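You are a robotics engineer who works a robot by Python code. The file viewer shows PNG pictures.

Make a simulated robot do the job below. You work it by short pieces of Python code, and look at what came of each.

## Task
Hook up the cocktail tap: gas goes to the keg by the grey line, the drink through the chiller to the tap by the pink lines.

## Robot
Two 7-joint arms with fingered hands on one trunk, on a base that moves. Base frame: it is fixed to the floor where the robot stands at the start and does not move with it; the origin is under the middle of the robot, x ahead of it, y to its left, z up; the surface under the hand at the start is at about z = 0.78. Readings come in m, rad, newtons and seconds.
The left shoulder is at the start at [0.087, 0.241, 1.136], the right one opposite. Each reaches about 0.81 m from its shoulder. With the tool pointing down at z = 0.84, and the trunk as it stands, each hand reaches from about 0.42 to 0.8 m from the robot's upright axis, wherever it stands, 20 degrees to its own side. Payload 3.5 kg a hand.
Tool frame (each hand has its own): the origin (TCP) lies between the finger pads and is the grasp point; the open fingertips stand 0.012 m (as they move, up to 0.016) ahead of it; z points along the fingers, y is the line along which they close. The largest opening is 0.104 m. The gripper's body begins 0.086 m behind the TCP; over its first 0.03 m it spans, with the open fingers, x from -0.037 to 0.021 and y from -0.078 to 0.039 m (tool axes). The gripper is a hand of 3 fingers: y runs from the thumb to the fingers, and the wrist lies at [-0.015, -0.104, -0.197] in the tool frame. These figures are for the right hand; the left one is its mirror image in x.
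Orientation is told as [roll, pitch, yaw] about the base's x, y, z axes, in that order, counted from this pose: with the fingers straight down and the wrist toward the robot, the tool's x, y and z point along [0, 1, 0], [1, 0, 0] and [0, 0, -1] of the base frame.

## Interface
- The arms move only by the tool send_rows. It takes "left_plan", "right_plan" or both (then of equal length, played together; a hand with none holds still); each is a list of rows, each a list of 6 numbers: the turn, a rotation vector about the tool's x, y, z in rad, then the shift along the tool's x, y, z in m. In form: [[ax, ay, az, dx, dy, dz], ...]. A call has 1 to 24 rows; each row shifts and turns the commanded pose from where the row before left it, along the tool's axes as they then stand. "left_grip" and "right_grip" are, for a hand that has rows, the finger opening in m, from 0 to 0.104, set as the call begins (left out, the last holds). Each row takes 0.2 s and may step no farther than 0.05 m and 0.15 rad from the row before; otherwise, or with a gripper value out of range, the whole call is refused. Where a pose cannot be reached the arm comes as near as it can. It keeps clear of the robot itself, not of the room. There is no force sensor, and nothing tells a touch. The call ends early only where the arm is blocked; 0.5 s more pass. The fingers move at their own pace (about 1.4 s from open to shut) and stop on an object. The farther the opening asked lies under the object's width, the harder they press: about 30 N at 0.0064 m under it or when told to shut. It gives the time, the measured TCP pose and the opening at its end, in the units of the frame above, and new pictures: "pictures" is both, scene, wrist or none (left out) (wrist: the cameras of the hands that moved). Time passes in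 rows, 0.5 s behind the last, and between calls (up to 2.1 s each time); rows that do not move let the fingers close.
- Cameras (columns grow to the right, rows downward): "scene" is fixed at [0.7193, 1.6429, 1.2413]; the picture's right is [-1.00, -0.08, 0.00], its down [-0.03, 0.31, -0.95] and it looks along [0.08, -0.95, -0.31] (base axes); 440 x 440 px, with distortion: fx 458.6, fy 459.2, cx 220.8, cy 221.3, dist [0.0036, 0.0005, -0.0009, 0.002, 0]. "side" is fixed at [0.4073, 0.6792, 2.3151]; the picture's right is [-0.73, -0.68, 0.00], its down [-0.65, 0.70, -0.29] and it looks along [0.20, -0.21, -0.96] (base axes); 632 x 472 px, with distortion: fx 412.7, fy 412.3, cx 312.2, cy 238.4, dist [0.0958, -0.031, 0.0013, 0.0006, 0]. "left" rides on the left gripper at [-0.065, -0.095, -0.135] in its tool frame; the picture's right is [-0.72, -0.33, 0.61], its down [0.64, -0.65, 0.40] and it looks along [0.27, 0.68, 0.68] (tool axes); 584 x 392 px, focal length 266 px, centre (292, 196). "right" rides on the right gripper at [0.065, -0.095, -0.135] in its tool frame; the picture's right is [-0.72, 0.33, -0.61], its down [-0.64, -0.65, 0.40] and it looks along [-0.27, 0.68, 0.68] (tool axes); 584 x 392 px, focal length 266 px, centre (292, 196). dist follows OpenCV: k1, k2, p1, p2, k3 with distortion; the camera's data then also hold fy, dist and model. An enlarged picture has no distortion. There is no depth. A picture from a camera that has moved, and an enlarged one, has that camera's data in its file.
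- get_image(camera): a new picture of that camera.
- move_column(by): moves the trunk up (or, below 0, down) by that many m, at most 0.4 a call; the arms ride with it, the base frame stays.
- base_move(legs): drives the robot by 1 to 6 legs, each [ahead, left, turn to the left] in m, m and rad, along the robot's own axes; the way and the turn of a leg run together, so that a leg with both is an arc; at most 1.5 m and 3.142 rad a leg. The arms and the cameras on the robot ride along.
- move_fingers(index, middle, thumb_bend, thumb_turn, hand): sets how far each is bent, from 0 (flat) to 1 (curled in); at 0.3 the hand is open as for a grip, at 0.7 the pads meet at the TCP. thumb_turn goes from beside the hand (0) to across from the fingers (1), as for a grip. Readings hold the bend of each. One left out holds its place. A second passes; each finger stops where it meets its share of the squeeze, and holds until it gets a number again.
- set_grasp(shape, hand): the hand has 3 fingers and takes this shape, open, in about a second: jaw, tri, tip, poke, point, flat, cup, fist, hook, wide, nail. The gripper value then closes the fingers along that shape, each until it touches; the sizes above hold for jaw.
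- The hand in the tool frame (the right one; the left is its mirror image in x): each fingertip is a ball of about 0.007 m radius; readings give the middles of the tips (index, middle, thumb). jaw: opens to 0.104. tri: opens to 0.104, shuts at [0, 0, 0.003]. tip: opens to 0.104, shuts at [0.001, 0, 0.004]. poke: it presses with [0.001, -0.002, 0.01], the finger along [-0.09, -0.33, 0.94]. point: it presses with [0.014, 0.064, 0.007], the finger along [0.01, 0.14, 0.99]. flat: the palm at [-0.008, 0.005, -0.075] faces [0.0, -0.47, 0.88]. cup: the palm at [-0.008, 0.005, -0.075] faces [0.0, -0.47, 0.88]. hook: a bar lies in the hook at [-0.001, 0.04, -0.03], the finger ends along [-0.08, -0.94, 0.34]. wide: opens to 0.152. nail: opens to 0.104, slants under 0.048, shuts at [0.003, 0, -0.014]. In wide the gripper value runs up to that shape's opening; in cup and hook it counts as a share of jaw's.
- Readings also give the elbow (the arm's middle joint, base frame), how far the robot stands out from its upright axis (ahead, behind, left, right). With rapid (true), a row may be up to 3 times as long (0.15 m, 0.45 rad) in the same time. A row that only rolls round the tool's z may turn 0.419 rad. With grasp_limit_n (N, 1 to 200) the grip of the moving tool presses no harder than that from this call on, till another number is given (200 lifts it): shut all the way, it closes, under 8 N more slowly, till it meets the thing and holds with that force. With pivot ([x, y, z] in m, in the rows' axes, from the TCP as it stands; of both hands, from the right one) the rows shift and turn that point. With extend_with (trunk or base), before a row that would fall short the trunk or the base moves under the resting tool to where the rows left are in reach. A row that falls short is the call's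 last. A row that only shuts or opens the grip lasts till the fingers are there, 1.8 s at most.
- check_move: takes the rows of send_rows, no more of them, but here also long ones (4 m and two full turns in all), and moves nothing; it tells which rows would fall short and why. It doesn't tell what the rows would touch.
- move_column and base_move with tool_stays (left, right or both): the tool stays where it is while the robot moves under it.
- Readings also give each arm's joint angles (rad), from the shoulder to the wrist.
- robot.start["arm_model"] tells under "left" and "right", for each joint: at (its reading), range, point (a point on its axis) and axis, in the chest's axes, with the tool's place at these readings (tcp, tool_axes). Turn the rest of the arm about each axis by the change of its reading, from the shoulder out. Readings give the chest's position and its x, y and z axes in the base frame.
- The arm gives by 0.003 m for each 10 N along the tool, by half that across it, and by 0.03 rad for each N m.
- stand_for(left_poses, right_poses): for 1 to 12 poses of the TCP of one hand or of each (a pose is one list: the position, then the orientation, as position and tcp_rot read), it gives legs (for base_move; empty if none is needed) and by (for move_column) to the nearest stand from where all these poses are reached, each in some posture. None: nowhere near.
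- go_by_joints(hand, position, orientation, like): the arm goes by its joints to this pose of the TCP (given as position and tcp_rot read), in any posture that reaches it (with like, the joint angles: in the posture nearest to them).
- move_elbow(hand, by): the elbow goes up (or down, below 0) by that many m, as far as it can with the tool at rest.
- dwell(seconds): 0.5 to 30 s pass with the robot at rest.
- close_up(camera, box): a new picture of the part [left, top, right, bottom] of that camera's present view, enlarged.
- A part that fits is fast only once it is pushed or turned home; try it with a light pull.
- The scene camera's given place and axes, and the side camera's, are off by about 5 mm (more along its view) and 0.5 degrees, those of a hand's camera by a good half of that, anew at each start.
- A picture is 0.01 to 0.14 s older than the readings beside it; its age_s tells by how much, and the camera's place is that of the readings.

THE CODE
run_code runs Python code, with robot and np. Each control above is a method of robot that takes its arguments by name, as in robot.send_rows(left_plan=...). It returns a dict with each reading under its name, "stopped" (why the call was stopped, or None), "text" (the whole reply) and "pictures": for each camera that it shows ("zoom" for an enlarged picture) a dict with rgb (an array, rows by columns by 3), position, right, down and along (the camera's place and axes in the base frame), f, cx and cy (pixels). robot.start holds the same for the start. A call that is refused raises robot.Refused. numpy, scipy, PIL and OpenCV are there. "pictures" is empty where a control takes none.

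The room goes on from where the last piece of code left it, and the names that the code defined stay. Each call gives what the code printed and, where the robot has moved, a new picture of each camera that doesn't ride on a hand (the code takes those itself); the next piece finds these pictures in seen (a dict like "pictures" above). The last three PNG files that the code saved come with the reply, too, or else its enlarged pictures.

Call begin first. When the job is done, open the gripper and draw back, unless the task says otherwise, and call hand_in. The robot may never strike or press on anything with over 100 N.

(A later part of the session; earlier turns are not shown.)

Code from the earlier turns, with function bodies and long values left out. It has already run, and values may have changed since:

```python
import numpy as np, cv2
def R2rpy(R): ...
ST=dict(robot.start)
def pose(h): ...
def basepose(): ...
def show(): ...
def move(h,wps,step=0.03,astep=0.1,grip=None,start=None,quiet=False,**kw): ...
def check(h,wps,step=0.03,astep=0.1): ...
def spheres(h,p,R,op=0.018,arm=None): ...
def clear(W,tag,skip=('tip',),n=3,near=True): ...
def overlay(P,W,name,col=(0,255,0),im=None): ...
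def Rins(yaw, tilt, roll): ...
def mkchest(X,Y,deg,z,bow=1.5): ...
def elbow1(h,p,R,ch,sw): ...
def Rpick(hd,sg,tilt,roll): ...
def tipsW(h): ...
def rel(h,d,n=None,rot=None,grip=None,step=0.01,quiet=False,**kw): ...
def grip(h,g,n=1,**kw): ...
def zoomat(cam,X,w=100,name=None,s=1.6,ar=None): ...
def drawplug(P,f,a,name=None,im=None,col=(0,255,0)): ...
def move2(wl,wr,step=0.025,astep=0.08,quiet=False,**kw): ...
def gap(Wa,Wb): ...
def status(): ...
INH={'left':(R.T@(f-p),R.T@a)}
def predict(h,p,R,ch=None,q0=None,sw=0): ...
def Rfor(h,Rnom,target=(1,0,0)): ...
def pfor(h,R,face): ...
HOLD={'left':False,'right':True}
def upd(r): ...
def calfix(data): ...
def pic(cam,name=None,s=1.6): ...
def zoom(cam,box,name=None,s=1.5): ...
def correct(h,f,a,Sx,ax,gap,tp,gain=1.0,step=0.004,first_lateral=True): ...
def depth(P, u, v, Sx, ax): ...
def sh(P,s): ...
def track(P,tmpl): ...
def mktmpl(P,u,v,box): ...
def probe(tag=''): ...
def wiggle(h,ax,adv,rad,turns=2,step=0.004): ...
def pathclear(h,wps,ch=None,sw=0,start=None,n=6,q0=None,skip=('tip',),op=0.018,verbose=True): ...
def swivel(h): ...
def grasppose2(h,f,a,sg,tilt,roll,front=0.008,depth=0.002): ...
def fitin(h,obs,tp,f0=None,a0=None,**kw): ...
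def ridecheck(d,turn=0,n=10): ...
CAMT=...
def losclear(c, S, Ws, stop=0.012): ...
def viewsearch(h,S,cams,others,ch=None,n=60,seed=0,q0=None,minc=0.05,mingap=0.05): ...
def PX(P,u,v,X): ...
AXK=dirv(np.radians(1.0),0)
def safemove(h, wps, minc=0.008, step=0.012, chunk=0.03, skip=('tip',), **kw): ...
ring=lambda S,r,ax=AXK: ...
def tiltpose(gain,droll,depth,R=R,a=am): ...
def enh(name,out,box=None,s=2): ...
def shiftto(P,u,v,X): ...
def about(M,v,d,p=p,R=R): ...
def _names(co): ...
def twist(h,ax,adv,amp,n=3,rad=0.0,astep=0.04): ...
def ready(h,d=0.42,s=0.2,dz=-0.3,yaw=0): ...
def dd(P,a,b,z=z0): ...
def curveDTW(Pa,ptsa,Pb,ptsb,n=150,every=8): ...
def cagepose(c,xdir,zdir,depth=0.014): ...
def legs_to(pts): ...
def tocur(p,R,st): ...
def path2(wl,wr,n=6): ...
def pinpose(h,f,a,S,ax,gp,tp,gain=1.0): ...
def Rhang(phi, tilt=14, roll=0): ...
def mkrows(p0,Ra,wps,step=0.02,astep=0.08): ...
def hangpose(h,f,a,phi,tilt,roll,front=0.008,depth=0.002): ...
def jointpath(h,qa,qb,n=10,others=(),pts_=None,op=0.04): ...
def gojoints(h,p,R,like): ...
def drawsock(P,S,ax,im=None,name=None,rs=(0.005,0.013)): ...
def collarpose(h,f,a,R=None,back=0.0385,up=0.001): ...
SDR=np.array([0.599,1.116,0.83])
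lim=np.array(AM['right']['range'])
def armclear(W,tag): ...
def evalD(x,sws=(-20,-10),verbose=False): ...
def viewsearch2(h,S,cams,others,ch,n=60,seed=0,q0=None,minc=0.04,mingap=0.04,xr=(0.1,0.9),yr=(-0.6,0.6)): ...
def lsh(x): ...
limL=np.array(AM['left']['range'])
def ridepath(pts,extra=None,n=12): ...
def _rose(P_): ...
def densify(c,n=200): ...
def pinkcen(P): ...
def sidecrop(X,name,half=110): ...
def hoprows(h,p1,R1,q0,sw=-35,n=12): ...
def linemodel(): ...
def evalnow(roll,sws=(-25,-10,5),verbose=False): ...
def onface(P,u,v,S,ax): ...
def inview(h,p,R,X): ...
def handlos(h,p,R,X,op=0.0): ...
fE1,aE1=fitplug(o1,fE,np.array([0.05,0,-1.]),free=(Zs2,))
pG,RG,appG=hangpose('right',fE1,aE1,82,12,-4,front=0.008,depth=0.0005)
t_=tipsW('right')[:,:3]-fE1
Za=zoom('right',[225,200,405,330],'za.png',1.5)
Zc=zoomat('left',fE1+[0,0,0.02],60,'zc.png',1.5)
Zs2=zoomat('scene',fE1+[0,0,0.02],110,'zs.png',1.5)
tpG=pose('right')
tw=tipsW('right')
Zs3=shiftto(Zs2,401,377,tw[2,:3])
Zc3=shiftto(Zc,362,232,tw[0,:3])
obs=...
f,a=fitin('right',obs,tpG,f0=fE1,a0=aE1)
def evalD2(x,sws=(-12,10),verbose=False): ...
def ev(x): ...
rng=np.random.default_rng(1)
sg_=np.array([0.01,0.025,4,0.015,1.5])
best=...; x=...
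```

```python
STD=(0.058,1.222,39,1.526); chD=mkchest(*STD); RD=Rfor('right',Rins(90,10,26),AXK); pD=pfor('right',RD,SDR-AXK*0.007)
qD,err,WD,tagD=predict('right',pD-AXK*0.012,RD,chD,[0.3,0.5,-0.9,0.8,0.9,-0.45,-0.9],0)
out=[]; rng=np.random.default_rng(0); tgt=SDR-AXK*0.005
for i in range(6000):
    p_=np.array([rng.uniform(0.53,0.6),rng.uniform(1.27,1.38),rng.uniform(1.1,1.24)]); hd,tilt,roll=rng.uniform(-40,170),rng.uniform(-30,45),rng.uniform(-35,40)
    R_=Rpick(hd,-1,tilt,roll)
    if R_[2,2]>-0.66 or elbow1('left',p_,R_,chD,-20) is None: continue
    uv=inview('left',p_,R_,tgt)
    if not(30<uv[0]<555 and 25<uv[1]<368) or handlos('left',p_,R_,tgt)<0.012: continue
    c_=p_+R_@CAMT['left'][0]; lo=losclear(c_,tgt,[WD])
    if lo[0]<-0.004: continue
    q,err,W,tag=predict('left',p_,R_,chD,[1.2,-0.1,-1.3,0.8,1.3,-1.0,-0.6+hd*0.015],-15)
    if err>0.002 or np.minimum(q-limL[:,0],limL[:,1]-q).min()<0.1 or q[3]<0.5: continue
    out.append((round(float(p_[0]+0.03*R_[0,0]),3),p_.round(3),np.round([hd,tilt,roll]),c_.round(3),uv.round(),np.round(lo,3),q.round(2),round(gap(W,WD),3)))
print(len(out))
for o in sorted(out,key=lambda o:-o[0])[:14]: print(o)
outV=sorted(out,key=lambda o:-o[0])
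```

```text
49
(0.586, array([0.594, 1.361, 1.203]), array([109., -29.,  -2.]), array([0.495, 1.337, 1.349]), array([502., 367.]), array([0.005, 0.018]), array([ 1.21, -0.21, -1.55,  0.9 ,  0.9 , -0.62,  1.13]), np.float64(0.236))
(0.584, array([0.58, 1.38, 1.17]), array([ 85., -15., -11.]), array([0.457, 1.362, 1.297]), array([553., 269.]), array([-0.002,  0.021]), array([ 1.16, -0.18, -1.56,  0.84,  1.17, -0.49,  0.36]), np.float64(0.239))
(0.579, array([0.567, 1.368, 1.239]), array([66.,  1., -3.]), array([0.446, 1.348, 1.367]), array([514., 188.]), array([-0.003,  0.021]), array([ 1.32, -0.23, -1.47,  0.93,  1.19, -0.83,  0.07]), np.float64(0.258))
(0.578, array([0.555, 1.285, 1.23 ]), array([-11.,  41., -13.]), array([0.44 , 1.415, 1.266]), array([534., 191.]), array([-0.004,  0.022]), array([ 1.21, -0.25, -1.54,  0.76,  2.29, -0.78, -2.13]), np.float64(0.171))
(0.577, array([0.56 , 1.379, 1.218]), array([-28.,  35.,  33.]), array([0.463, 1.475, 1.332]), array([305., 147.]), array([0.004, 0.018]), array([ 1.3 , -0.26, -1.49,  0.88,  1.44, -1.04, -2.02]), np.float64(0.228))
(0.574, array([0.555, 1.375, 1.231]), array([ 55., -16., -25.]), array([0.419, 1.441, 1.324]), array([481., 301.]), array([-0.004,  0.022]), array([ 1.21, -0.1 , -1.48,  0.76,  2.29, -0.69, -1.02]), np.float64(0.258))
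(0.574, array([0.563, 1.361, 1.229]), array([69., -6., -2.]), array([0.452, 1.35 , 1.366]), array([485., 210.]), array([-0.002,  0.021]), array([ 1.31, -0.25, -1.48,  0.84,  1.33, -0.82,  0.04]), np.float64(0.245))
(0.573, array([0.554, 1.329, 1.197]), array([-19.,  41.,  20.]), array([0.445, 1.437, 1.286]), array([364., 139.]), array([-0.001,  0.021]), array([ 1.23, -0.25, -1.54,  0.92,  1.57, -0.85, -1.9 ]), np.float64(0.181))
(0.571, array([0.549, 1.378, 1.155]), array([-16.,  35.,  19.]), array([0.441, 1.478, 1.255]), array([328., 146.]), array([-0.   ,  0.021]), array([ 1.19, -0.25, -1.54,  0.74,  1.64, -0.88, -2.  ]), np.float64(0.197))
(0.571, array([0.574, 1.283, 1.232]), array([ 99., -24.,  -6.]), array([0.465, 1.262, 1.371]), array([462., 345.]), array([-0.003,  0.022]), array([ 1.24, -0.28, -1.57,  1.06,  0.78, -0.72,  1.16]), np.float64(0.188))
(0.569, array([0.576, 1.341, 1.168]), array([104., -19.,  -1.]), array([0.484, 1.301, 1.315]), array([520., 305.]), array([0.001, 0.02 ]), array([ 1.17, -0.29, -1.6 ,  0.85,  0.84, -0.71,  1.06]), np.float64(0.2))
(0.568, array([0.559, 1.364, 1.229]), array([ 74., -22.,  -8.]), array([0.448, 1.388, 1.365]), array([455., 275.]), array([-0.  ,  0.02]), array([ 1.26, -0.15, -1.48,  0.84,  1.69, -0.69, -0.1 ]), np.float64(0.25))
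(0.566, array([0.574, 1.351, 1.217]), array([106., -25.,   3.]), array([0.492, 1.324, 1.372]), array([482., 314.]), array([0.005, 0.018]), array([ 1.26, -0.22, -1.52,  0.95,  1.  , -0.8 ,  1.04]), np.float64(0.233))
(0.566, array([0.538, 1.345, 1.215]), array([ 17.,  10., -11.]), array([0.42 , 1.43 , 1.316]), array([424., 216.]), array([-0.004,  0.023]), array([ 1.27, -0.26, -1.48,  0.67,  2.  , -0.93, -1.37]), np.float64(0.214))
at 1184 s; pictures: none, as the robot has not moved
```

```python
out=[]; rng=np.random.default_rng(1); colD=SDR-AXK*0.065
for i in range(40000):
    p_=np.array([rng.uniform(0.52,0.59),rng.uniform(1.26,1.37),rng.uniform(1.08,1.2)])
    if np.linalg.norm(p_-colD)>0.385: continue
    hd,tilt,roll=rng.uniform(-45,170),rng.uniform(-35,48),rng.uniform(-35,45); R_=Rpick(hd,-1,tilt,roll)
    if R_[2,2]>-0.62 or elbow1('left',p_,R_,chD,-20) is None: continue
    uv=inview('left',p_,R_,tgt)
    if not(30<uv[0]<555 and 25<uv[1]<368) or handlos('left',p_,R_,tgt)<0.012: continue
    c_=p_+R_@CAMT['left'][0]; lo=losclear(c_,tgt,[WD])
    if lo[0]<-0.002: continue
    q,err,W,tag=predict('left',p_,R_,chD,[1.2,-0.1,-1.3,0.8,1.3,-1.0,-1.5+hd*0.022],-15)
    if err>0.002 or np.minimum(q-limL[:,0],limL[:,1]-q).min()<0.08 or q[3]<0.5: continue
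    out.append((round(float(p_[0]+0.03*R_[0,0]),3),p_.round(3),np.round([hd,tilt,roll]),c_.round(3),uv.round(),np.round(lo,3),q.round(2),round(gap(W,WD),3)))
print(len(out)); outV=sorted(out,key=lambda o:-o[0])
for o in outV[:12]: print(o)
```

```text
58
(0.547, array([0.534, 1.314, 1.16 ]), array([-34.,  43.,  24.]), array([0.454, 1.445, 1.248]), array([360., 172.]), array([-0.  ,  0.02]), array([ 1.17, -0.25, -1.58,  0.87,  1.7 , -0.87, -2.32]), np.float64(0.146))
(0.543, array([0.557, 1.323, 1.099]), array([120., -32.,   7.]), array([0.484, 1.298, 1.259]), array([463., 324.]), array([-0.002,  0.021]), array([ 1.03, -0.31, -1.7 ,  0.76,  0.73, -0.58,  1.52]), np.float64(0.153))
(0.543, array([0.531, 1.319, 1.126]), array([-38.,  42.,  30.]), array([0.455, 1.446, 1.224]), array([333., 182.]), array([0.   , 0.021]), array([ 1.12, -0.28, -1.62,  0.81,  1.61, -0.84, -2.4 ]), np.float64(0.134))
(0.541, array([0.546, 1.295, 1.17 ]), array([ 96., -34.,   6.]), array([0.464, 1.307, 1.327]), array([398., 288.]), array([-0.002,  0.021]), array([ 1.15, -0.24, -1.6 ,  0.89,  1.28, -0.61,  0.78]), np.float64(0.161))
(0.54, array([0.554, 1.36 , 1.099]), array([116., -24.,   8.]), array([0.489, 1.324, 1.26 ]), array([515., 291.]), array([0.001, 0.019]), array([ 1.07, -0.3 , -1.65,  0.7 ,  0.9 , -0.65,  1.19]), np.float64(0.189))
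(0.536, array([0.554, 1.33 , 1.088]), array([128., -34.,  10.]), array([0.487, 1.304, 1.25 ]), array([463., 342.]), array([-0.001,  0.02 ]), array([ 1.01, -0.3 , -1.72,  0.78,  0.62, -0.61,  1.77]), np.float64(0.155))
(0.533, array([0.52 , 1.292, 1.138]), array([-37.,  44.,  19.]), array([0.452, 1.434, 1.218]), array([383., 191.]), array([-0.001,  0.021]), array([ 1.12, -0.3 , -1.61,  0.76,  1.86, -0.88, -2.49]), np.float64(0.119))
(0.53, array([0.547, 1.325, 1.139]), array([124., -20.,   4.]), array([0.485, 1.266, 1.294]), array([514., 318.]), array([-0.002,  0.021]), array([ 1.12, -0.32, -1.68,  0.97,  0.59, -0.95,  1.64]), np.float64(0.165))
(0.528, array([0.553, 1.349, 1.128]), array([144., -32.,  31.]), array([0.537, 1.354, 1.305]), array([413., 315.]), array([0.013, 0.014]), array([ 1.13, -0.31, -1.61,  0.72,  1.09, -0.85,  1.72]), np.float64(0.184))
(0.525, array([0.542, 1.338, 1.124]), array([121., -33.,  14.]), array([0.484, 1.325, 1.291]), array([444., 302.]), array([0.001, 0.02 ]), array([ 1.09, -0.2 , -1.64,  0.93,  0.89, -0.7 ,  1.47]), np.float64(0.173))
(0.524, array([0.536, 1.33 , 1.106]), array([109., -32.,  14.]), array([0.478, 1.327, 1.273]), array([434., 264.]), array([-0.001,  0.02 ]), array([ 1.07, -0.27, -1.64,  0.74,  1.21, -0.62,  0.96]), np.float64(0.163))
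(0.524, array([0.538, 1.321, 1.12 ]), array([111., -32.,  17.]), array([0.489, 1.319, 1.291]), array([422., 263.]), array([0.002, 0.019]), array([ 1.1 , -0.29, -1.63,  0.73,  1.23, -0.69,  1.02]), np.float64(0.159))
at 1184 s; pictures: none, as the robot has not moved
```

```python
import inspect
status()
```

```text
L [(0.481, 'handle2', 'finger'), (0.5356, 'tower', 'finger')] R [(0.174, 'chiller', 'finger'), (0.1948, 'handle', 'finger')] arms gap 0.371
at 1184 s; pictures: none, as the robot has not moved
```

```python
show()
print(ST['right_joint angles'],ST['left_joint angles'], swivel('right'), swivel('left'))
print(lim)
```

```text
t 1183.5 base [-0.3594  1.1449 20.1174] chest [-0.3574  1.1444  1.5286] travel [-0.623, 0.131]
left [0.1283 1.333  1.5785] rpy [-0.1 -0.1 10.1] open 0.0 elbow [-0.1707  1.4947  1.6546] q [ 1.98  0.17 -1.33  1.22  1.34 -1.59  0.87]
right [0.1304 1.3522 1.0848] rpy [ 71.   -8.8 -11.4] open 0.0136 elbow [-0.12    0.9704  1.2628] q [ 0.45  0.09 -1.1   0.94  1.6   0.55  0.28]
[0.45, 0.091, -1.096, 0.935, 1.6, 0.546, 0.283] [1.984, 0.171, -1.328, 1.218, 1.342, -1.588, 0.871] (np.float64(0.001348741763279343), -48) (np.float64(0.0028329565801576938), -2)
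[[-1.1519  2.9671]
 [-0.4014  2.5656]
 [-2.5656  2.5656]
 [ 0.0349  2.5133]
 [-2.8623  2.8623]
 [-2.0071  2.0071]
 [-3.002   3.002 ]]
at 1184 s; pictures: none, as the robot has not moved
```

```python
pic('scene'); pic('right'); pic('left')
```

```text
at 1184 s; pictures: none, as the robot has not moved
```

```python
pic('scene','a.png'); pic('right','b.png'); pic('left','c.png')
```

```text
at 1184 s; pictures: a.png, b.png, c.png
```

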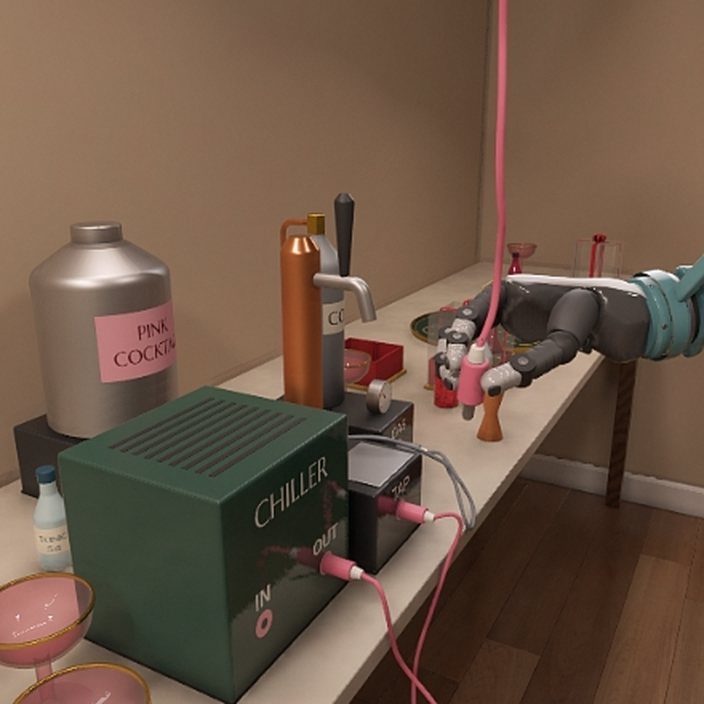

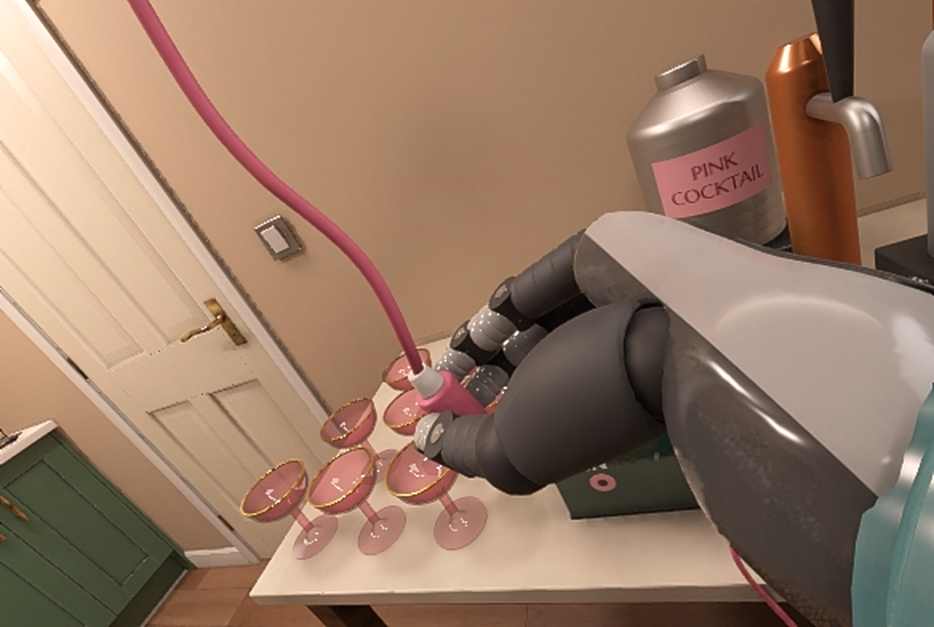

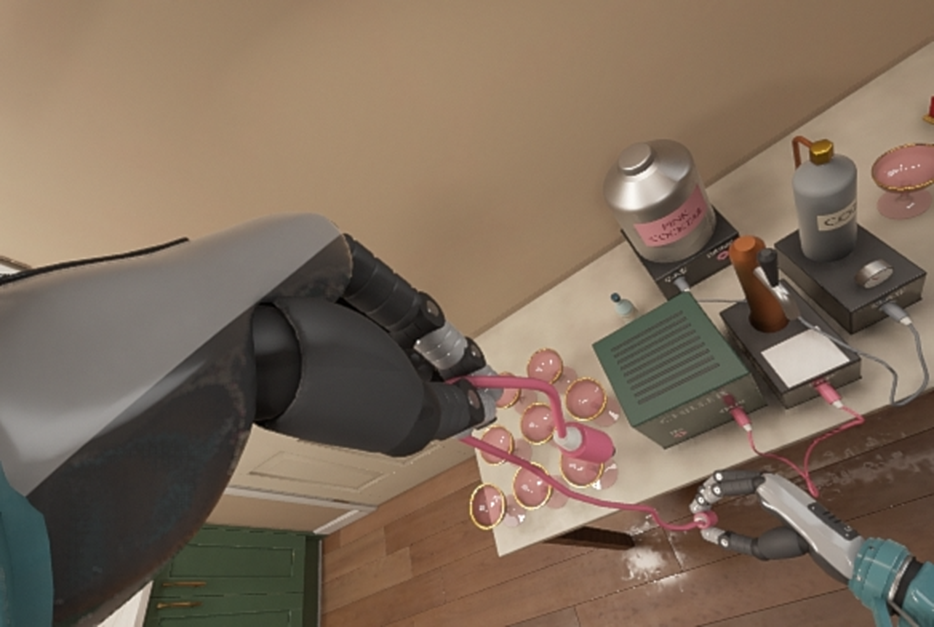

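```python
STD=(0.058,1.222,39,1.526)
RD=Rfor('right',Rins(90,10,26),AXK); pD=pfor('right',RD,SDR-AXK*0.007); print(pD,np.degrees(R2rpy(RD)))
pH=pD-AXK*0.022; pH[2]=1.33
pT,RT=tocur(pH,RD,STD); print('pT',pT)
chS=mkchest(*STD)
for sw in (-35,-15,0):
    q,err,W,tag=predict('right',pT,RT,None,[0.9,0.5,-0.7,1.4,0.8,-0.7,-0.9],sw); print(sw,q.round(2),err,clear(W,tag,n=2))
for o in outV[:10]: print(o)
```

```text
[0.5715 1.1185 0.8319] [-12.812   25.9355  89.0759]
pT [0.072  0.8876 1.3326]
-35 [ 0.33  1.07  0.04  2.25  1.26 -1.93 -0.36] 2.3531173030919933e-07 [(0.3524, 'handle2', 'finger'), (0.3741, 'handle', 'finger')]
-15 [ 0.39  1.37 -0.19  2.25  1.41 -1.62 -0.28] 7.605455830917588e-07 [(0.3524, 'handle2', 'finger'), (0.3741, 'handle', 'finger')]
0 [ 2.07  1.52 -1.98  2.25  1.49 -1.39 -0.25] 1.0343363495814058e-05 [(0.3524, 'handle2', 'finger'), (0.3741, 'handle', 'finger')]
(0.547, array([0.534, 1.314, 1.16 ]), array([-34.,  43.,  24.]), array([0.454, 1.445, 1.248]), array([360., 172.]), array([-0.  ,  0.02]), array([ 1.17, -0.25, -1.58,  0.87,  1.7 , -0.87, -2.32]), np.float64(0.146))
(0.543, array([0.557, 1.323, 1.099]), array([120., -32.,   7.]), array([0.484, 1.298, 1.259]), array([463., 324.]), array([-0.002,  0.021]), array([ 1.03, -0.31, -1.7 ,  0.76,  0.73, -0.58,  1.52]), np.float64(0.153))
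(0.543, array([0.531, 1.319, 1.126]), array([-38.,  42.,  30.]), array([0.455, 1.446, 1.224]), array([333., 182.]), array([0.   , 0.021]), array([ 1.12, -0.28, -1.62,  0.81,  1.61, -0.84, -2.4 ]), np.float64(0.134))
(0.541, array([0.546, 1.295, 1.17 ]), array([ 96., -34.,   6.]), array([0.464, 1.307, 1.327]), array([398., 288.]), array([-0.002,  0.021]), array([ 1.15, -0.24, -1.6 ,  0.89,  1.28, -0.61,  0.78]), np.float64(0.161))
(0.54, array([0.554, 1.36 , 1.099]), array([116., -24.,   8.]), array([0.489, 1.324, 1.26 ]), array([515., 291.]), array([0.001, 0.019]), array([ 1.07, -0.3 , -1.65,  0.7 ,  0.9 , -0.65,  1.19]), np.float64(0.189))
(0.536, array([0.554, 1.33 , 1.088]), array([128., -34.,  10.]), array([0.487, 1.304, 1.25 ]), array([463., 342.]), array([-0.001,  0.02 ]), array([ 1.01, -0.3 , -1.72,  0.78,  0.62, -0.61,  1.77]), np.float64(0.155))
(0.533, array([0.52 , 1.292, 1.138]), array([-37.,  44.,  19.]), array([0.452, 1.434, 1.218]), array([383., 191.]), array([-0.001,  0.021]), array([ 1.12, -0.3 , -1.61,  0.76,  1.86, -0.88, -2.49]), np.float64(0.119))
(0.53, array([0.547, 1.325, 1.139]), array([124., -20.,   4.]), array([0.485, 1.266, 1.294]), array([514., 318.]), array([-0.002,  0.021]), array([ 1.12, -0.32, -1.68,  0.97,  0.59, -0.95,  1.64]), np.float64(0.165))
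(0.528, array([0.553, 1.349, 1.128]), array([144., -32.,  31.]), array([0.537, 1.354, 1.305]), array([413., 315.]), array([0.013, 0.014]), array([ 1.13, -0.31, -1.61,  0.72,  1.09, -0.85,  1.72]), np.float64(0.184))
(0.525, array([0.542, 1.338, 1.124]), array([121., -33.,  14.]), array([0.484, 1.325, 1.291]), array([444., 302.]), array([0.001, 0.02 ]), array([ 1.09, -0.2 , -1.64,  0.93,  0.89, -0.7 ,  1.47]), np.float64(0.173))
at 1184 s; pictures: none, as the robot has not moved
```

```python
pT1=np.array([0.12,1.06,1.22])
for sw in (-45,-35,-20):
    for q0 in ([0.4,0.3,-0.8,1.4,1.3,-1.0,-0.2],):
        q,err,W,tag=predict('right',pT1,RT,None,q0,sw); print(sw,q.round(2),err,clear(W,tag,n=2))
qb,wps=hoprows('right',pT1,RT,[0.4,0.3,-0.8,1.4,1.3,-1.0,-0.2],sw=-40)
pL1=np.array([0.10,1.33,1.47])
for (p_,R_) in wps:
    col=p_+R_@(INH['right'][0]-0.04*INH['right'][1])
    print(p_.round(3),'plugdir',(R_@INH['right'][1]).round(2),'d',np.linalg.norm(col-pL1).round(3))
Wl=spheres('left',pL1,pose('left')[1])[0] if False else predict('left',pL1,pose('left')[1],None,None,-10)[2]
jointpath('right',ST['right_joint angles'],qb,n=8,others=(Wl,),op=0.018)
```

```text
-45 [ 0.63  0.57 -0.58  1.91  0.73 -1.82 -0.29] 2.2683620103465532e-07 [(0.2033, 'handle2', 'finger'), (0.2045, 'handle', 'finger')]
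-35 [ 0.73  0.68 -0.75  1.91  0.84 -1.72 -0.18] 5.290788340342049e-07 [(0.2033, 'handle2', 'finger'), (0.2045, 'handle', 'finger')]
-20 [ 0.95  0.81 -1.06  1.91  0.99 -1.54 -0.05] 1.0028113592329385e-06 [(0.2033, 'handle2', 'finger'), (0.2045, 'handle', 'finger')]
target q [ 0.67  0.63 -0.66  1.91  0.79 -1.77 -0.23] 3.764833505931495e-07
[0.121 1.367 1.1  ] plugdir [ 0.21 -0.18 -0.96] d 0.356
[0.109 1.375 1.113] plugdir [ 0.29 -0.2  -0.94] d 0.344
[0.096 1.374 1.124] plugdir [ 0.38 -0.23 -0.9 ] d 0.334
[0.085 1.365 1.132] plugdir [ 0.47 -0.25 -0.84] d 0.327
[0.077 1.347 1.137] plugdir [ 0.57 -0.27 -0.77] d 0.323
[0.074 1.323 1.141] plugdir [ 0.67 -0.28 -0.69] d 0.321
[0.075 1.291 1.145] plugdir [ 0.75 -0.29 -0.59] d 0.321
[0.08  1.253 1.15 ] plugdir [ 0.83 -0.3  -0.48] d 0.324
[0.089 1.21  1.159] plugdir [ 0.88 -0.3  -0.36] d 0.329
[0.101 1.162 1.173] plugdir [ 0.92 -0.3  -0.24] d 0.338
[0.112 1.112 1.193] plugdir [ 0.95 -0.3  -0.12] d 0.35
[0.12 1.06 1.22] plugdir [ 0.95 -0.31  0.  ] d 0.367
0.0 [0.131 1.354 1.084] [(0.1735, 'chiller', 'finger')] [np.float64(0.286)] plugdir [ 0.13 -0.12 -0.98]
0.12 [0.115 1.373 1.106] [(0.1982, 'chiller', 'finger')] [np.float64(0.262)] plugdir [ 0.22 -0.16 -0.96]
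0.25 [0.096 1.375 1.123] [(0.2245, 'chiller', 'finger')] [np.float64(0.243)] plugdir [ 0.34 -0.21 -0.92]
0.38 [0.081 1.358 1.135] [(0.228, 'handle', 'wrist')] [np.float64(0.23)] plugdir [ 0.49 -0.25 -0.84]
0.5 [0.074 1.323 1.141] [(0.2271, 'handle2', 'wrist')] [np.float64(0.219)] plugdir [ 0.63 -0.29 -0.72]
0.62 [0.077 1.273 1.147] [(0.2308, 'handle2', 'flange')] [np.float64(0.204)] plugdir [ 0.76 -0.31 -0.57]
0.75 [0.089 1.21  1.159] [(0.2203, 'handle', 'finger')] [np.float64(0.198)] plugdir [ 0.86 -0.33 -0.39]
0.88 [0.106 1.137 1.182] [(0.1968, 'handle', 'finger')] [np.float64(0.201)] plugdir [ 0.92 -0.34 -0.2 ]
1.0 [0.12 1.06 1.22] [(0.2033, 'handle2', 'finger')] [np.float64(0.199)] plugdir [ 0.94 -0.35 -0.02]
at 1184 s; pictures: none, as the robot has not moved
```

```python
RL=pose('left')[1]
move('left',[(np.array([0.11,1.345,1.535]),RL)],step=0.012)
qb,wps=hoprows('right',pT1,RT,[0.4,0.3,-0.8,1.4,1.3,-1.0,-0.2],sw=-40)
check('right',wps)
wl=[(np.array([0.11,1.345,1.535])+(np.array([0.04,1.34,1.47])-[0.11,1.345,1.535])*t,RL) for t in np.linspace(0,1,13)[1:]]
for (p_,R_),(l_,_) in zip(wps,wl):
    col=p_+R_@(INH['right'][0]-0.04*INH['right'][1]); print(np.linalg.norm(col-l_).round(3),end=' ')
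```

```text
left at [0.1094 1.3439 1.5357] err mm [ 0.6  1.1 -0.7] rot err 0.13 open 0.0 q [ 1.9   0.29 -1.34  1.45  1.3  -1.57  0.98]
target q [ 0.67  0.63 -0.66  1.91  0.79 -1.77 -0.23] 3.7631963885815945e-07
every row is in reach
right fingertips at the last pose, as now bent (base frame): [[0.548, 0.927, 1.209], [0.562, 0.918, 1.213], [0.536, 0.906, 1.223]]
0.413 0.396 0.381 0.368 0.358 0.351 0.347 0.345 0.347 0.353 0.364 0.379
at 1185 s; pictures: scene, side
```

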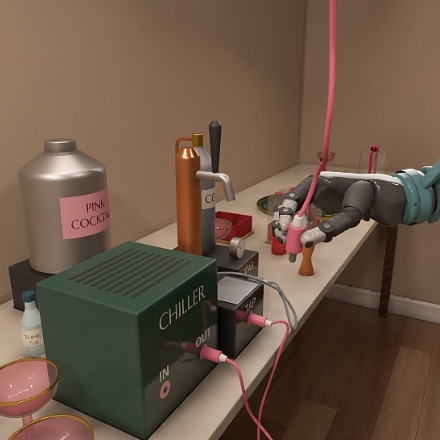

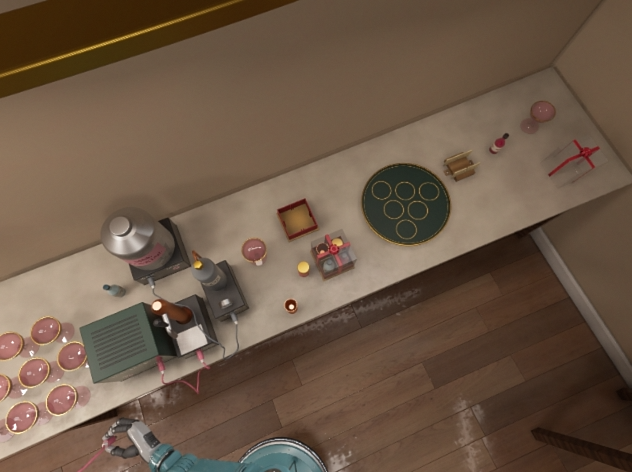

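```python
move2(wl[:6],wps[:6],step=0.018,astep=0.06)
zoom('right',[225,200,405,330],'a.png'); print(ST['right_opening'])
move2(wl[6:],wps[6:],step=0.018,astep=0.06)
zoom('right',[225,200,405,330],'b.png'); pic('left','c.png'); status(); print(swivel('right'))
```

```text
t 1191.8 base [-0.3594  1.1449 20.1174] chest [-0.3564  1.1432  1.5295] travel [-0.623, 0.131]
left [0.0758 1.3411 1.5035] rpy [-0.1 -0.1 10.1] open 0.0 elbow [-0.1902  1.5502  1.6201] q [ 1.87  0.39 -1.37  1.7   1.29 -1.57  1.13]
right [0.0724 1.3249 1.1411] rpy [ 33.8 -13.9  50.7] open 0.0126 elbow [0.025  0.9132 1.4181] q [ 1.22  0.45 -1.96  1.42  2.03  0.05 -0.04]
0.0126
t 1197.6 base [-0.3594  1.1449 20.1174] chest [-0.3562  1.1434  1.5289] travel [-0.623, 0.131]
left [0.0379 1.3421 1.4681] rpy [-0.1 -0.1 10.2] open 0.0 elbow [-0.2062  1.5739  1.6039] q [ 1.83  0.48 -1.4   1.92  1.26 -1.57  1.26]
right [0.1203 1.0577 1.2191] rpy [-12.5  26.   70.2] open 0.0131 elbow [0.0243 0.8171 1.5691] q [ 1.81  0.78 -2.18  1.91  1.33 -0.95  0.22]
L [(0.4492, 'handle2', 'finger'), (0.4862, 'handle', 'finger')] R [(0.2029, 'handle2', 'finger'), (0.204, 'handle', 'finger')] arms gap 0.235
(np.float64(0.003081376844400153), 24)
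at 1198 s; pictures: scene, side, a.png, b.png, c.png
```

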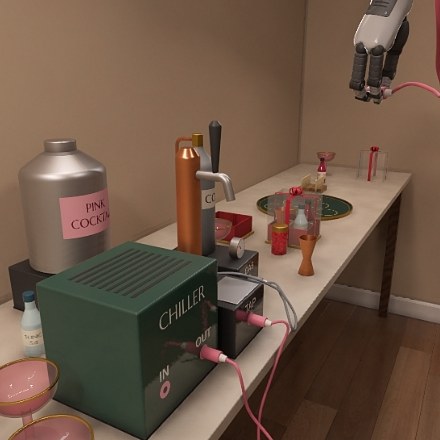

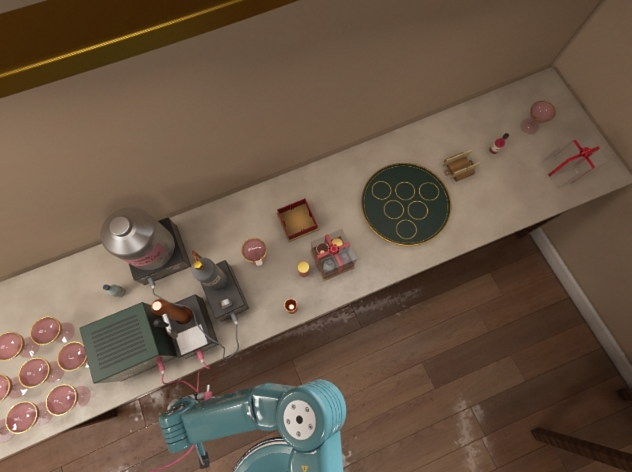

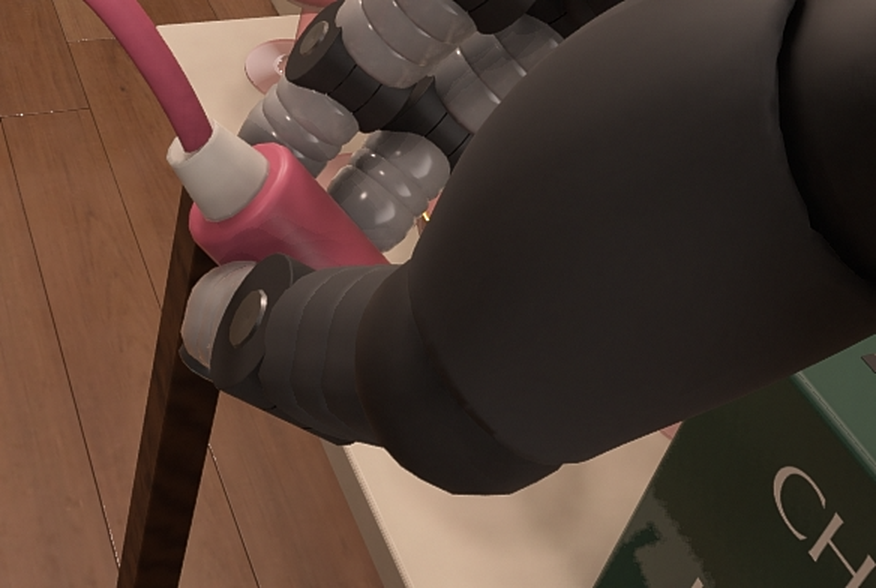

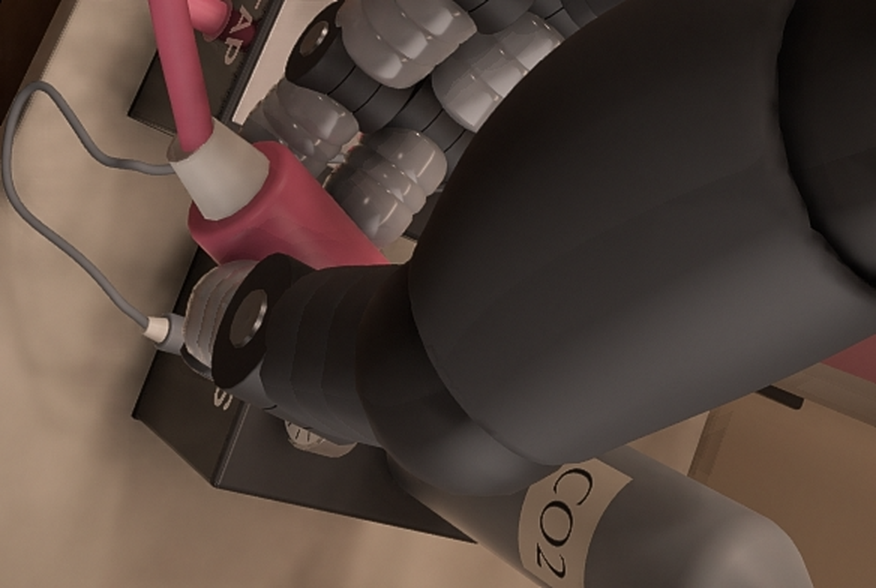

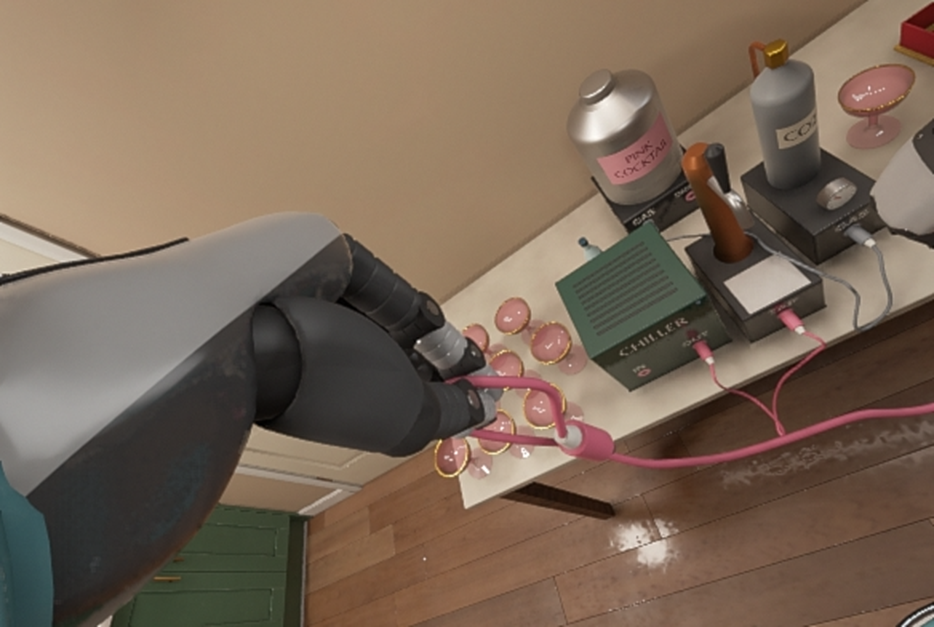

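```python
chS=mkchest(*STD)
pS=pD-AXK*0.022
def testdesc(RLd,cages,zs,swr=5,swl=-10):
    ql=[1.6,0.2,-1.5,1.2,1.0,-1.0,1.3]; qr=[1.2,0.6,-1.5,1.8,1.2,-1.2,-0.1]
    for cg,z in zip(cages,zs):
        pr_=pS.copy(); pr_[2]=z
        qr,er,Wr_,tr=predict('right',pr_,RD,chS,qr,swr); ql,el,Wl,tl=predict('left',np.array(cg),RLd,chS,ql,swl)
        col=pr_+RD@(INH['right'][0]-0.04*INH['right'][1])
        print(z,cg,'d',np.linalg.norm(col-cg).round(3),'gap',round(gap(Wl,Wr_),3),'err',round(el,3),round(er,3),'ql',ql.round(2),clear(Wl,tl,n=1),'qr',qr.round(2),clear(Wr_,tr,n=1))
zs=[1.30,1.20,1.10,1.0,0.92,0.832]
for Rp in [(120,-10,10),(135,-22,20),(144,-32,31)]:
    print(Rp)
    testdesc(Rpick(Rp[0],-1,Rp[1],Rp[2]),[(0.57,1.40,1.52),(0.58,1.37,1.47),(0.59,1.34,1.41),(0.59,1.32,1.33),(0.585,1.31,1.26),(0.57,1.31,1.18)],zs)
```

```text
(120, -10, 10)
1.3 (0.57, 1.4, 1.52) d 0.364 gap 0.216 err 0.182 0.0 ql [ 2.09 -0.4  -1.34  0.03  1.54 -1.43  0.45] [(0.2045, 'wall', 'finger')] qr [ 1.87  1.56 -1.86  2.29  1.41 -1.33 -0.24] [(0.1744, 'kegtop', 'finger')]
1.2 (0.58, 1.37, 1.47) d 0.376 gap 0.213 err 0.336 0.0 ql [ 2.14 -0.4  -1.35  0.03  1.6  -1.37  0.06] [(0.1945, 'wall', 'finger')] qr [ 0.41  1.46 -0.73  2.22  1.12 -1.14 -0.21] [(0.0948, 'kegtop', 'finger')]
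1.1 (0.59, 1.34, 1.41) d 0.389 gap 0.197 err 0.433 0.0 ql [ 2.04 -0.4  -1.36  0.03  1.63 -1.29 -0.17] [(0.1845, 'wall', 'finger')] qr [ 0.29  1.29 -0.83  2.02  0.89 -1.   -0.22] [(0.0413, 'keg', 'finger')]
1.0 (0.59, 1.32, 1.33) d 0.395 gap 0.188 err 1.506 0.0 ql [ 2.97 -0.4  -1.05  0.03  1.94 -1.32 -3.  ] [(0.1845, 'wall', 'finger')] qr [ 0.29  1.09 -0.98  1.72  0.75 -0.82 -0.26] [(0.0303, 'tower', 'cam')]
0.92 (0.585, 1.31, 1.26) d 0.398 gap 0.185 err 1.387 0.0 ql [ 2.97 -0.4  -0.9   0.03  2.06 -2.01 -3.  ] [(0.1698, 'kegtop', 'finger')] qr [ 0.31  0.9  -1.08  1.39  0.73 -0.64 -0.34] [(0.0226, 'tower', 'cam')]
0.832 (0.57, 1.31, 1.18) d 0.403 gap 0.182 err 1.518 0.0 ql [ 2.97 -0.4  -1.1   0.03  1.83 -2.01 -3.  ] [(0.1317, 'kegtop', 'finger')] qr [ 0.37  0.62 -1.17  0.82  0.97 -0.39 -0.68] [(0.0226, 'tower', 'cam')]
(135, -22, 20)
1.3 (0.57, 1.4, 1.52) d 0.364 gap 0.231 err 0.105 0.0 ql [ 1.99 -0.4  -1.33  0.23  1.55 -1.47  1.08] [(0.2156, 'wall', 'finger')] qr [ 1.87  1.56 -1.86  2.29  1.41 -1.33 -0.24] [(0.1744, 'kegtop', 'finger')]
1.2 (0.58, 1.37, 1.47) d 0.376 gap 0.211 err 0.074 0.0 ql [ 1.9  -0.4  -1.45  0.44  1.58 -1.37  1.24] [(0.2056, 'wall', 'finger')] qr [ 0.41  1.46 -0.73  2.22  1.12 -1.14 -0.21] [(0.0948, 'kegtop', 'finger')]
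1.1 (0.59, 1.34, 1.41) d 0.389 gap 0.195 err 0.109 0.0 ql [ 1.8  -0.4  -1.55  0.51  1.56 -1.27  1.34] [(0.1956, 'wall', 'finger')] qr [ 0.29  1.29 -0.83  2.02  0.89 -1.   -0.22] [(0.0413, 'keg', 'finger')]
1.0 (0.59, 1.32, 1.33) d 0.395 gap 0.187 err 0.114 0.0 ql [ 1.63 -0.4  -1.6   0.6   1.42 -1.17  1.45] [(0.1956, 'wall', 'finger')] qr [ 0.29  1.09 -0.98  1.72  0.75 -0.82 -0.26] [(0.0303, 'tower', 'cam')]
0.92 (0.585, 1.31, 1.26) d 0.398 gap 0.184 err 0.122 0.0 ql [ 1.46 -0.4  -1.62  0.61  1.25 -1.09  1.5 ] [(0.1724, 'kegtop', 'finger')] qr [ 0.31  0.9  -1.08  1.39  0.73 -0.64 -0.34] [(0.0226, 'tower', 'cam')]
0.832 (0.57, 1.31, 1.18) d 0.403 gap 0.182 err 0.11 0.0 ql [ 1.26 -0.4  -1.63  0.6   1.07 -1.    1.52] [(0.1354, 'keg', 'finger')] qr [ 0.37  0.62 -1.17  0.82  0.97 -0.39 -0.68] [(0.0226, 'tower', 'cam')]
(144, -32, 31)
1.3 (0.57, 1.4, 1.52) d 0.364 gap 0.232 err 0.0 0.0 ql [ 1.88 -0.32 -1.22  0.58  1.5  -1.46  1.51] [(0.2262, 'wall', 'finger')] qr [ 1.87  1.56 -1.86  2.29  1.41 -1.33 -0.24] [(0.1744, 'kegtop', 'finger')]
1.2 (0.58, 1.37, 1.47) d 0.376 gap 0.211 err 0.0 0.0 ql [ 1.78 -0.35 -1.26  0.67  1.44 -1.39  1.61] [(0.2162, 'wall', 'finger')] qr [ 0.41  1.46 -0.73  2.22  1.12 -1.14 -0.21] [(0.0948, 'kegtop', 'finger')]
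1.1 (0.59, 1.34, 1.41) d 0.389 gap 0.196 err 0.002 0.0 ql [ 1.67 -0.4  -1.33  0.68  1.38 -1.29  1.66] [(0.2062, 'wall', 'finger')] qr [ 0.29  1.29 -0.83  2.02  0.89 -1.   -0.22] [(0.0413, 'keg', 'finger')]
1.0 (0.59, 1.32, 1.33) d 0.395 gap 0.188 err 0.013 0.0 ql [ 1.52 -0.4  -1.44  0.73  1.3  -1.16  1.73] [(0.2062, 'wall', 'finger')] qr [ 0.29  1.09 -0.98  1.72  0.75 -0.82 -0.26] [(0.0303, 'tower', 'cam')]
0.92 (0.585, 1.31, 1.26) d 0.398 gap 0.185 err 0.024 0.0 ql [ 1.39 -0.4  -1.54  0.72  1.25 -1.05  1.76] [(0.1729, 'kegtop', 'finger')] qr [ 0.31  0.9  -1.08  1.39  0.73 -0.64 -0.34] [(0.0226, 'tower', 'cam')]
0.832 (0.57, 1.31, 1.18) d 0.403 gap 0.184 err 0.012 0.0 ql [ 1.25 -0.4  -1.64  0.69  1.19 -0.91  1.78] [(0.1359, 'keg', 'finger')] qr [ 0.37  0.62 -1.17  0.82  0.97 -0.39 -0.68] [(0.0226, 'tower', 'cam')]
at 1198 s; pictures: none, as the robot has not moved
```

```python
RLd=Rpick(144,-1,-32,31)
pr_=pS.copy(); pr_[2]=1.30
wr=[tocur(pr_,RD,STD)]; wl=[tocur(np.array([0.56,1.40,1.52]),RLd,STD)]
print(wr[0][0],wl[0][0])
path2(wl,wr)
check('left',wl); check('right',wr)
```

```text
[0.072  0.8876 1.3029] [0.1732 1.1509 1.5229]
0.17 sep 0.376 gap 0.225 err 0.0 0.0 [(0.4287, 'handle2', 'finger')] [(0.22, 'handle2', 'finger')]
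0.33 sep 0.367 gap 0.219 err 0.0 0.0 [(0.4104, 'handle2', 'finger')] [(0.2401, 'handle2', 'finger')]
0.5 sep 0.361 gap 0.216 err 0.0 0.0 [(0.3946, 'handle2', 'finger')] [(0.2626, 'handle2', 'finger')]
0.67 sep 0.357 gap 0.217 err 0.0 0.0 [(0.3817, 'handle2', 'finger')] [(0.2868, 'handle2', 'finger')]
0.83 sep 0.356 gap 0.223 err 0.0 0.0 [(0.3707, 'handle2', 'finger')] [(0.3125, 'handle2', 'finger')]
1.0 sep 0.358 gap 0.231 err 0.0 0.0 [(0.3617, 'handle2', 'finger')] [(0.3393, 'handle2', 'finger')]
every row is in reach
left fingertips at the last pose, as now bent (base frame): [[0.636, 0.971, 1.521], [0.625, 0.984, 1.516], [0.629, 0.977, 1.521]]
every row is in reach
right fingertips at the last pose, as now bent (base frame): [[0.433, 0.789, 1.292], [0.446, 0.78, 1.295], [0.42, 0.769, 1.306]]
at 1198 s; pictures: scene, side
```

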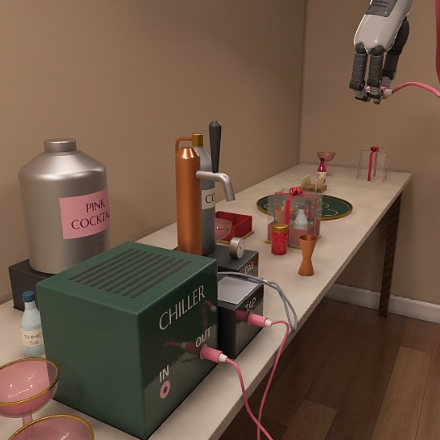

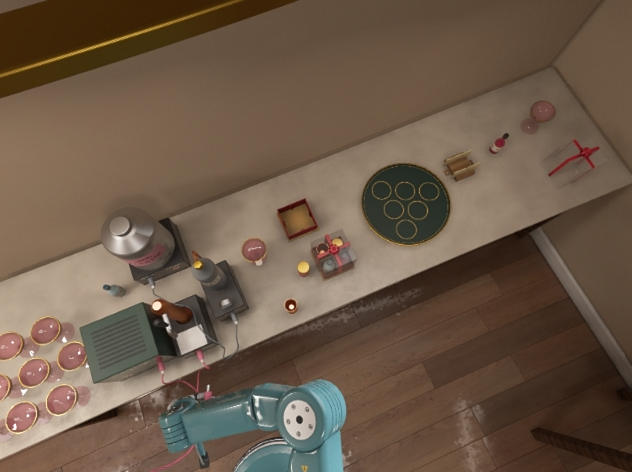

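```python
move2(wl,wr,step=0.02,astep=0.06)
zoom('right',[225,200,405,330],'b.png'); pic('left','c.png'); status(); print(swivel('right'),swivel('left'))
route=[(-0.22,1.222,39),(0.058,1.222,39)]
ridepath(route,extra=linemodel()); print(legs_to(route))
```

```text
t 1201.9 base [-0.3594  1.1449 20.1174] chest [-0.3567  1.1428  1.5277] travel [-0.623, 0.131]
left [0.1719 1.1518 1.5222] rpy [-32.2  31.1  34.6] open 0.0 elbow [-0.1345  1.3739  1.6251] q [ 1.92 -0.25 -1.43  0.66  1.73 -1.39  1.53]
right [0.0721 0.8883 1.3033] rpy [-13.2  25.8  70.1] open 0.0126 elbow [-0.1127  0.6562  1.5326] q [ 2.12  1.52 -2.14  2.27  1.42 -1.31 -0.23]
L [(0.3616, 'handle2', 'finger'), (0.4214, 'tower', 'finger')] R [(0.3392, 'handle2', 'finger'), (0.3552, 'handle', 'finger')] arms gap 0.23
(np.float64(0.0018733763610971656), 2) (np.float64(0.001497346423756457), 2)
[-0.22   1.222 39.   ] {'left': (0.3392, 'handle2', 'tip'), 'right': (0.1279, 'handle2', 'tip'), 'extra': (0.0684, 'handle2', 'line')}
[ 0.058  1.222 39.   ] {'left': (0.2375, 'wall', 'finger'), 'right': (0.1092, 'handle2', 'tip'), 'extra': (0.0349, 'handle2', 'line')}
[[0.15740046508751943, 0.024413013962972206, 0.0], [0.0, 0.0, 0.32956340004316637], [0.21604657728503793, -0.1749510687118548, 0.0]]
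at 1203 s; pictures: scene, side, b.png, c.png
```

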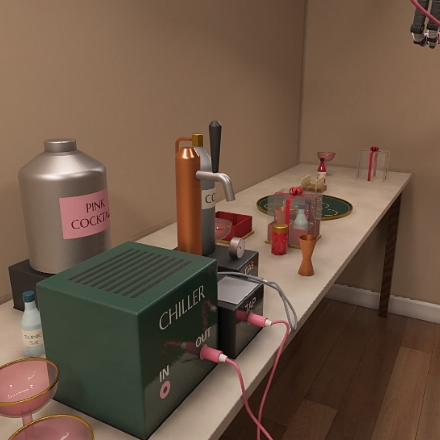

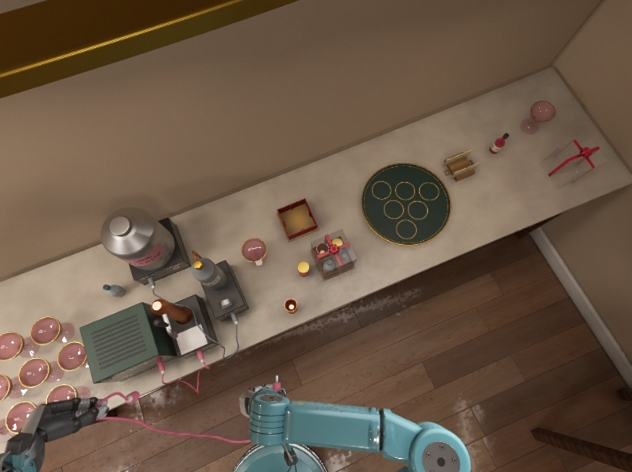

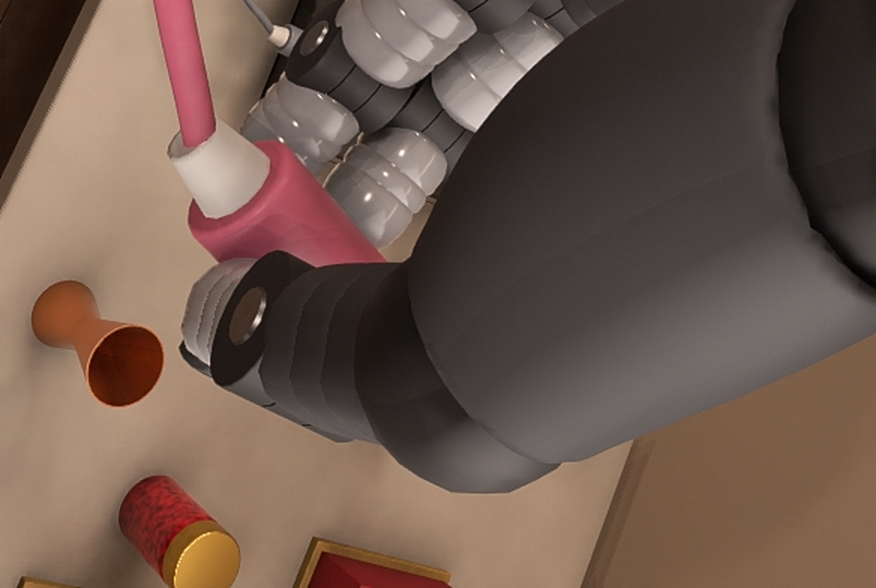

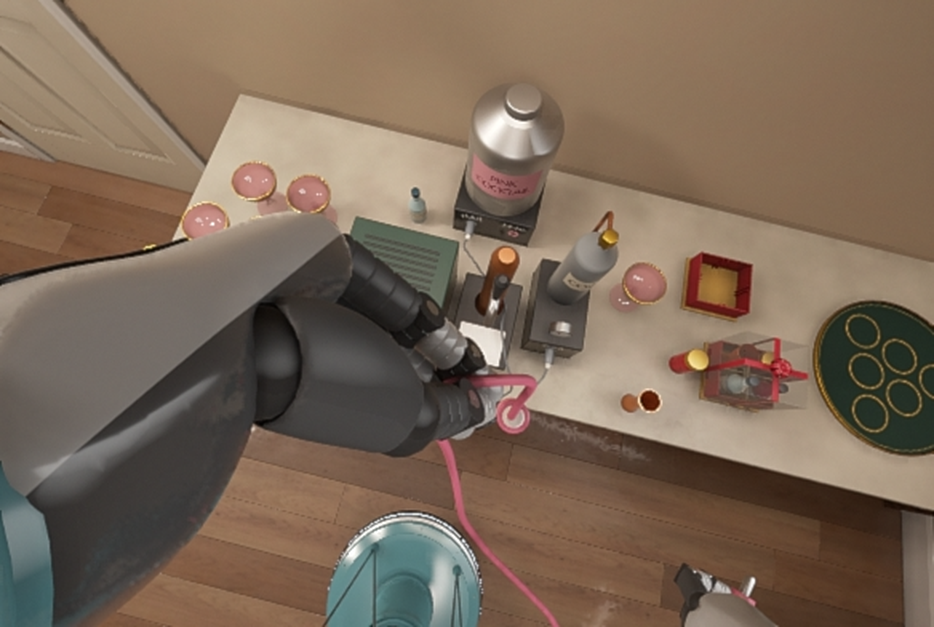

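```python
upd(robot.move_elbow(hand='right',by=-0.06)); print(swivel('right'),np.round(ST['right_joint angles'],2))
r=upd(robot.base_move(legs=legs_to(route[:1]))); print(r['stopped'],basepose()*[1,1,57.296])
r=upd(robot.base_move(legs=legs_to(route[1:]))); print(r['stopped'],basepose()*[1,1,57.296])
show(); status()
zoom('right',[225,200,405,330],'b.png'); pic('left','c.png'); pic('right','a.png')
```

```text
(np.float64(0.002427080318273505), -12) [ 0.27  1.38 -0.19  2.26  1.33 -1.52 -0.27]
None [-0.2144  1.2157 38.6241]
None [ 0.0512  1.2281 38.9106]
t 1212.9 base [ 0.0512  1.2281 38.9104] chest [0.0567 1.2266 1.5301] travel [-0.624, 0.13]
left [0.5538 1.4066 1.5211] rpy [-32.1  31.3  53.8] open 0.0 elbow [0.1901 1.5147 1.629 ] q [ 1.93 -0.24 -1.48  0.67  1.78 -1.37  1.54]
right [0.5463 1.1247 1.3036] rpy [-13.   26.1  89. ] open 0.0125 elbow [0.4421 0.8516 1.4774] q [ 0.28  1.38 -0.2   2.26  1.33 -1.52 -0.27]
L [(0.2422, 'wall', 'finger'), (0.4395, 'kegtop', 'finger')] R [(0.1785, 'kegtop', 'finger'), (0.1862, 'tower', 'finger')] arms gap 0.23
at 1214 s; pictures: scene, side, b.png, c.png, a.png
```

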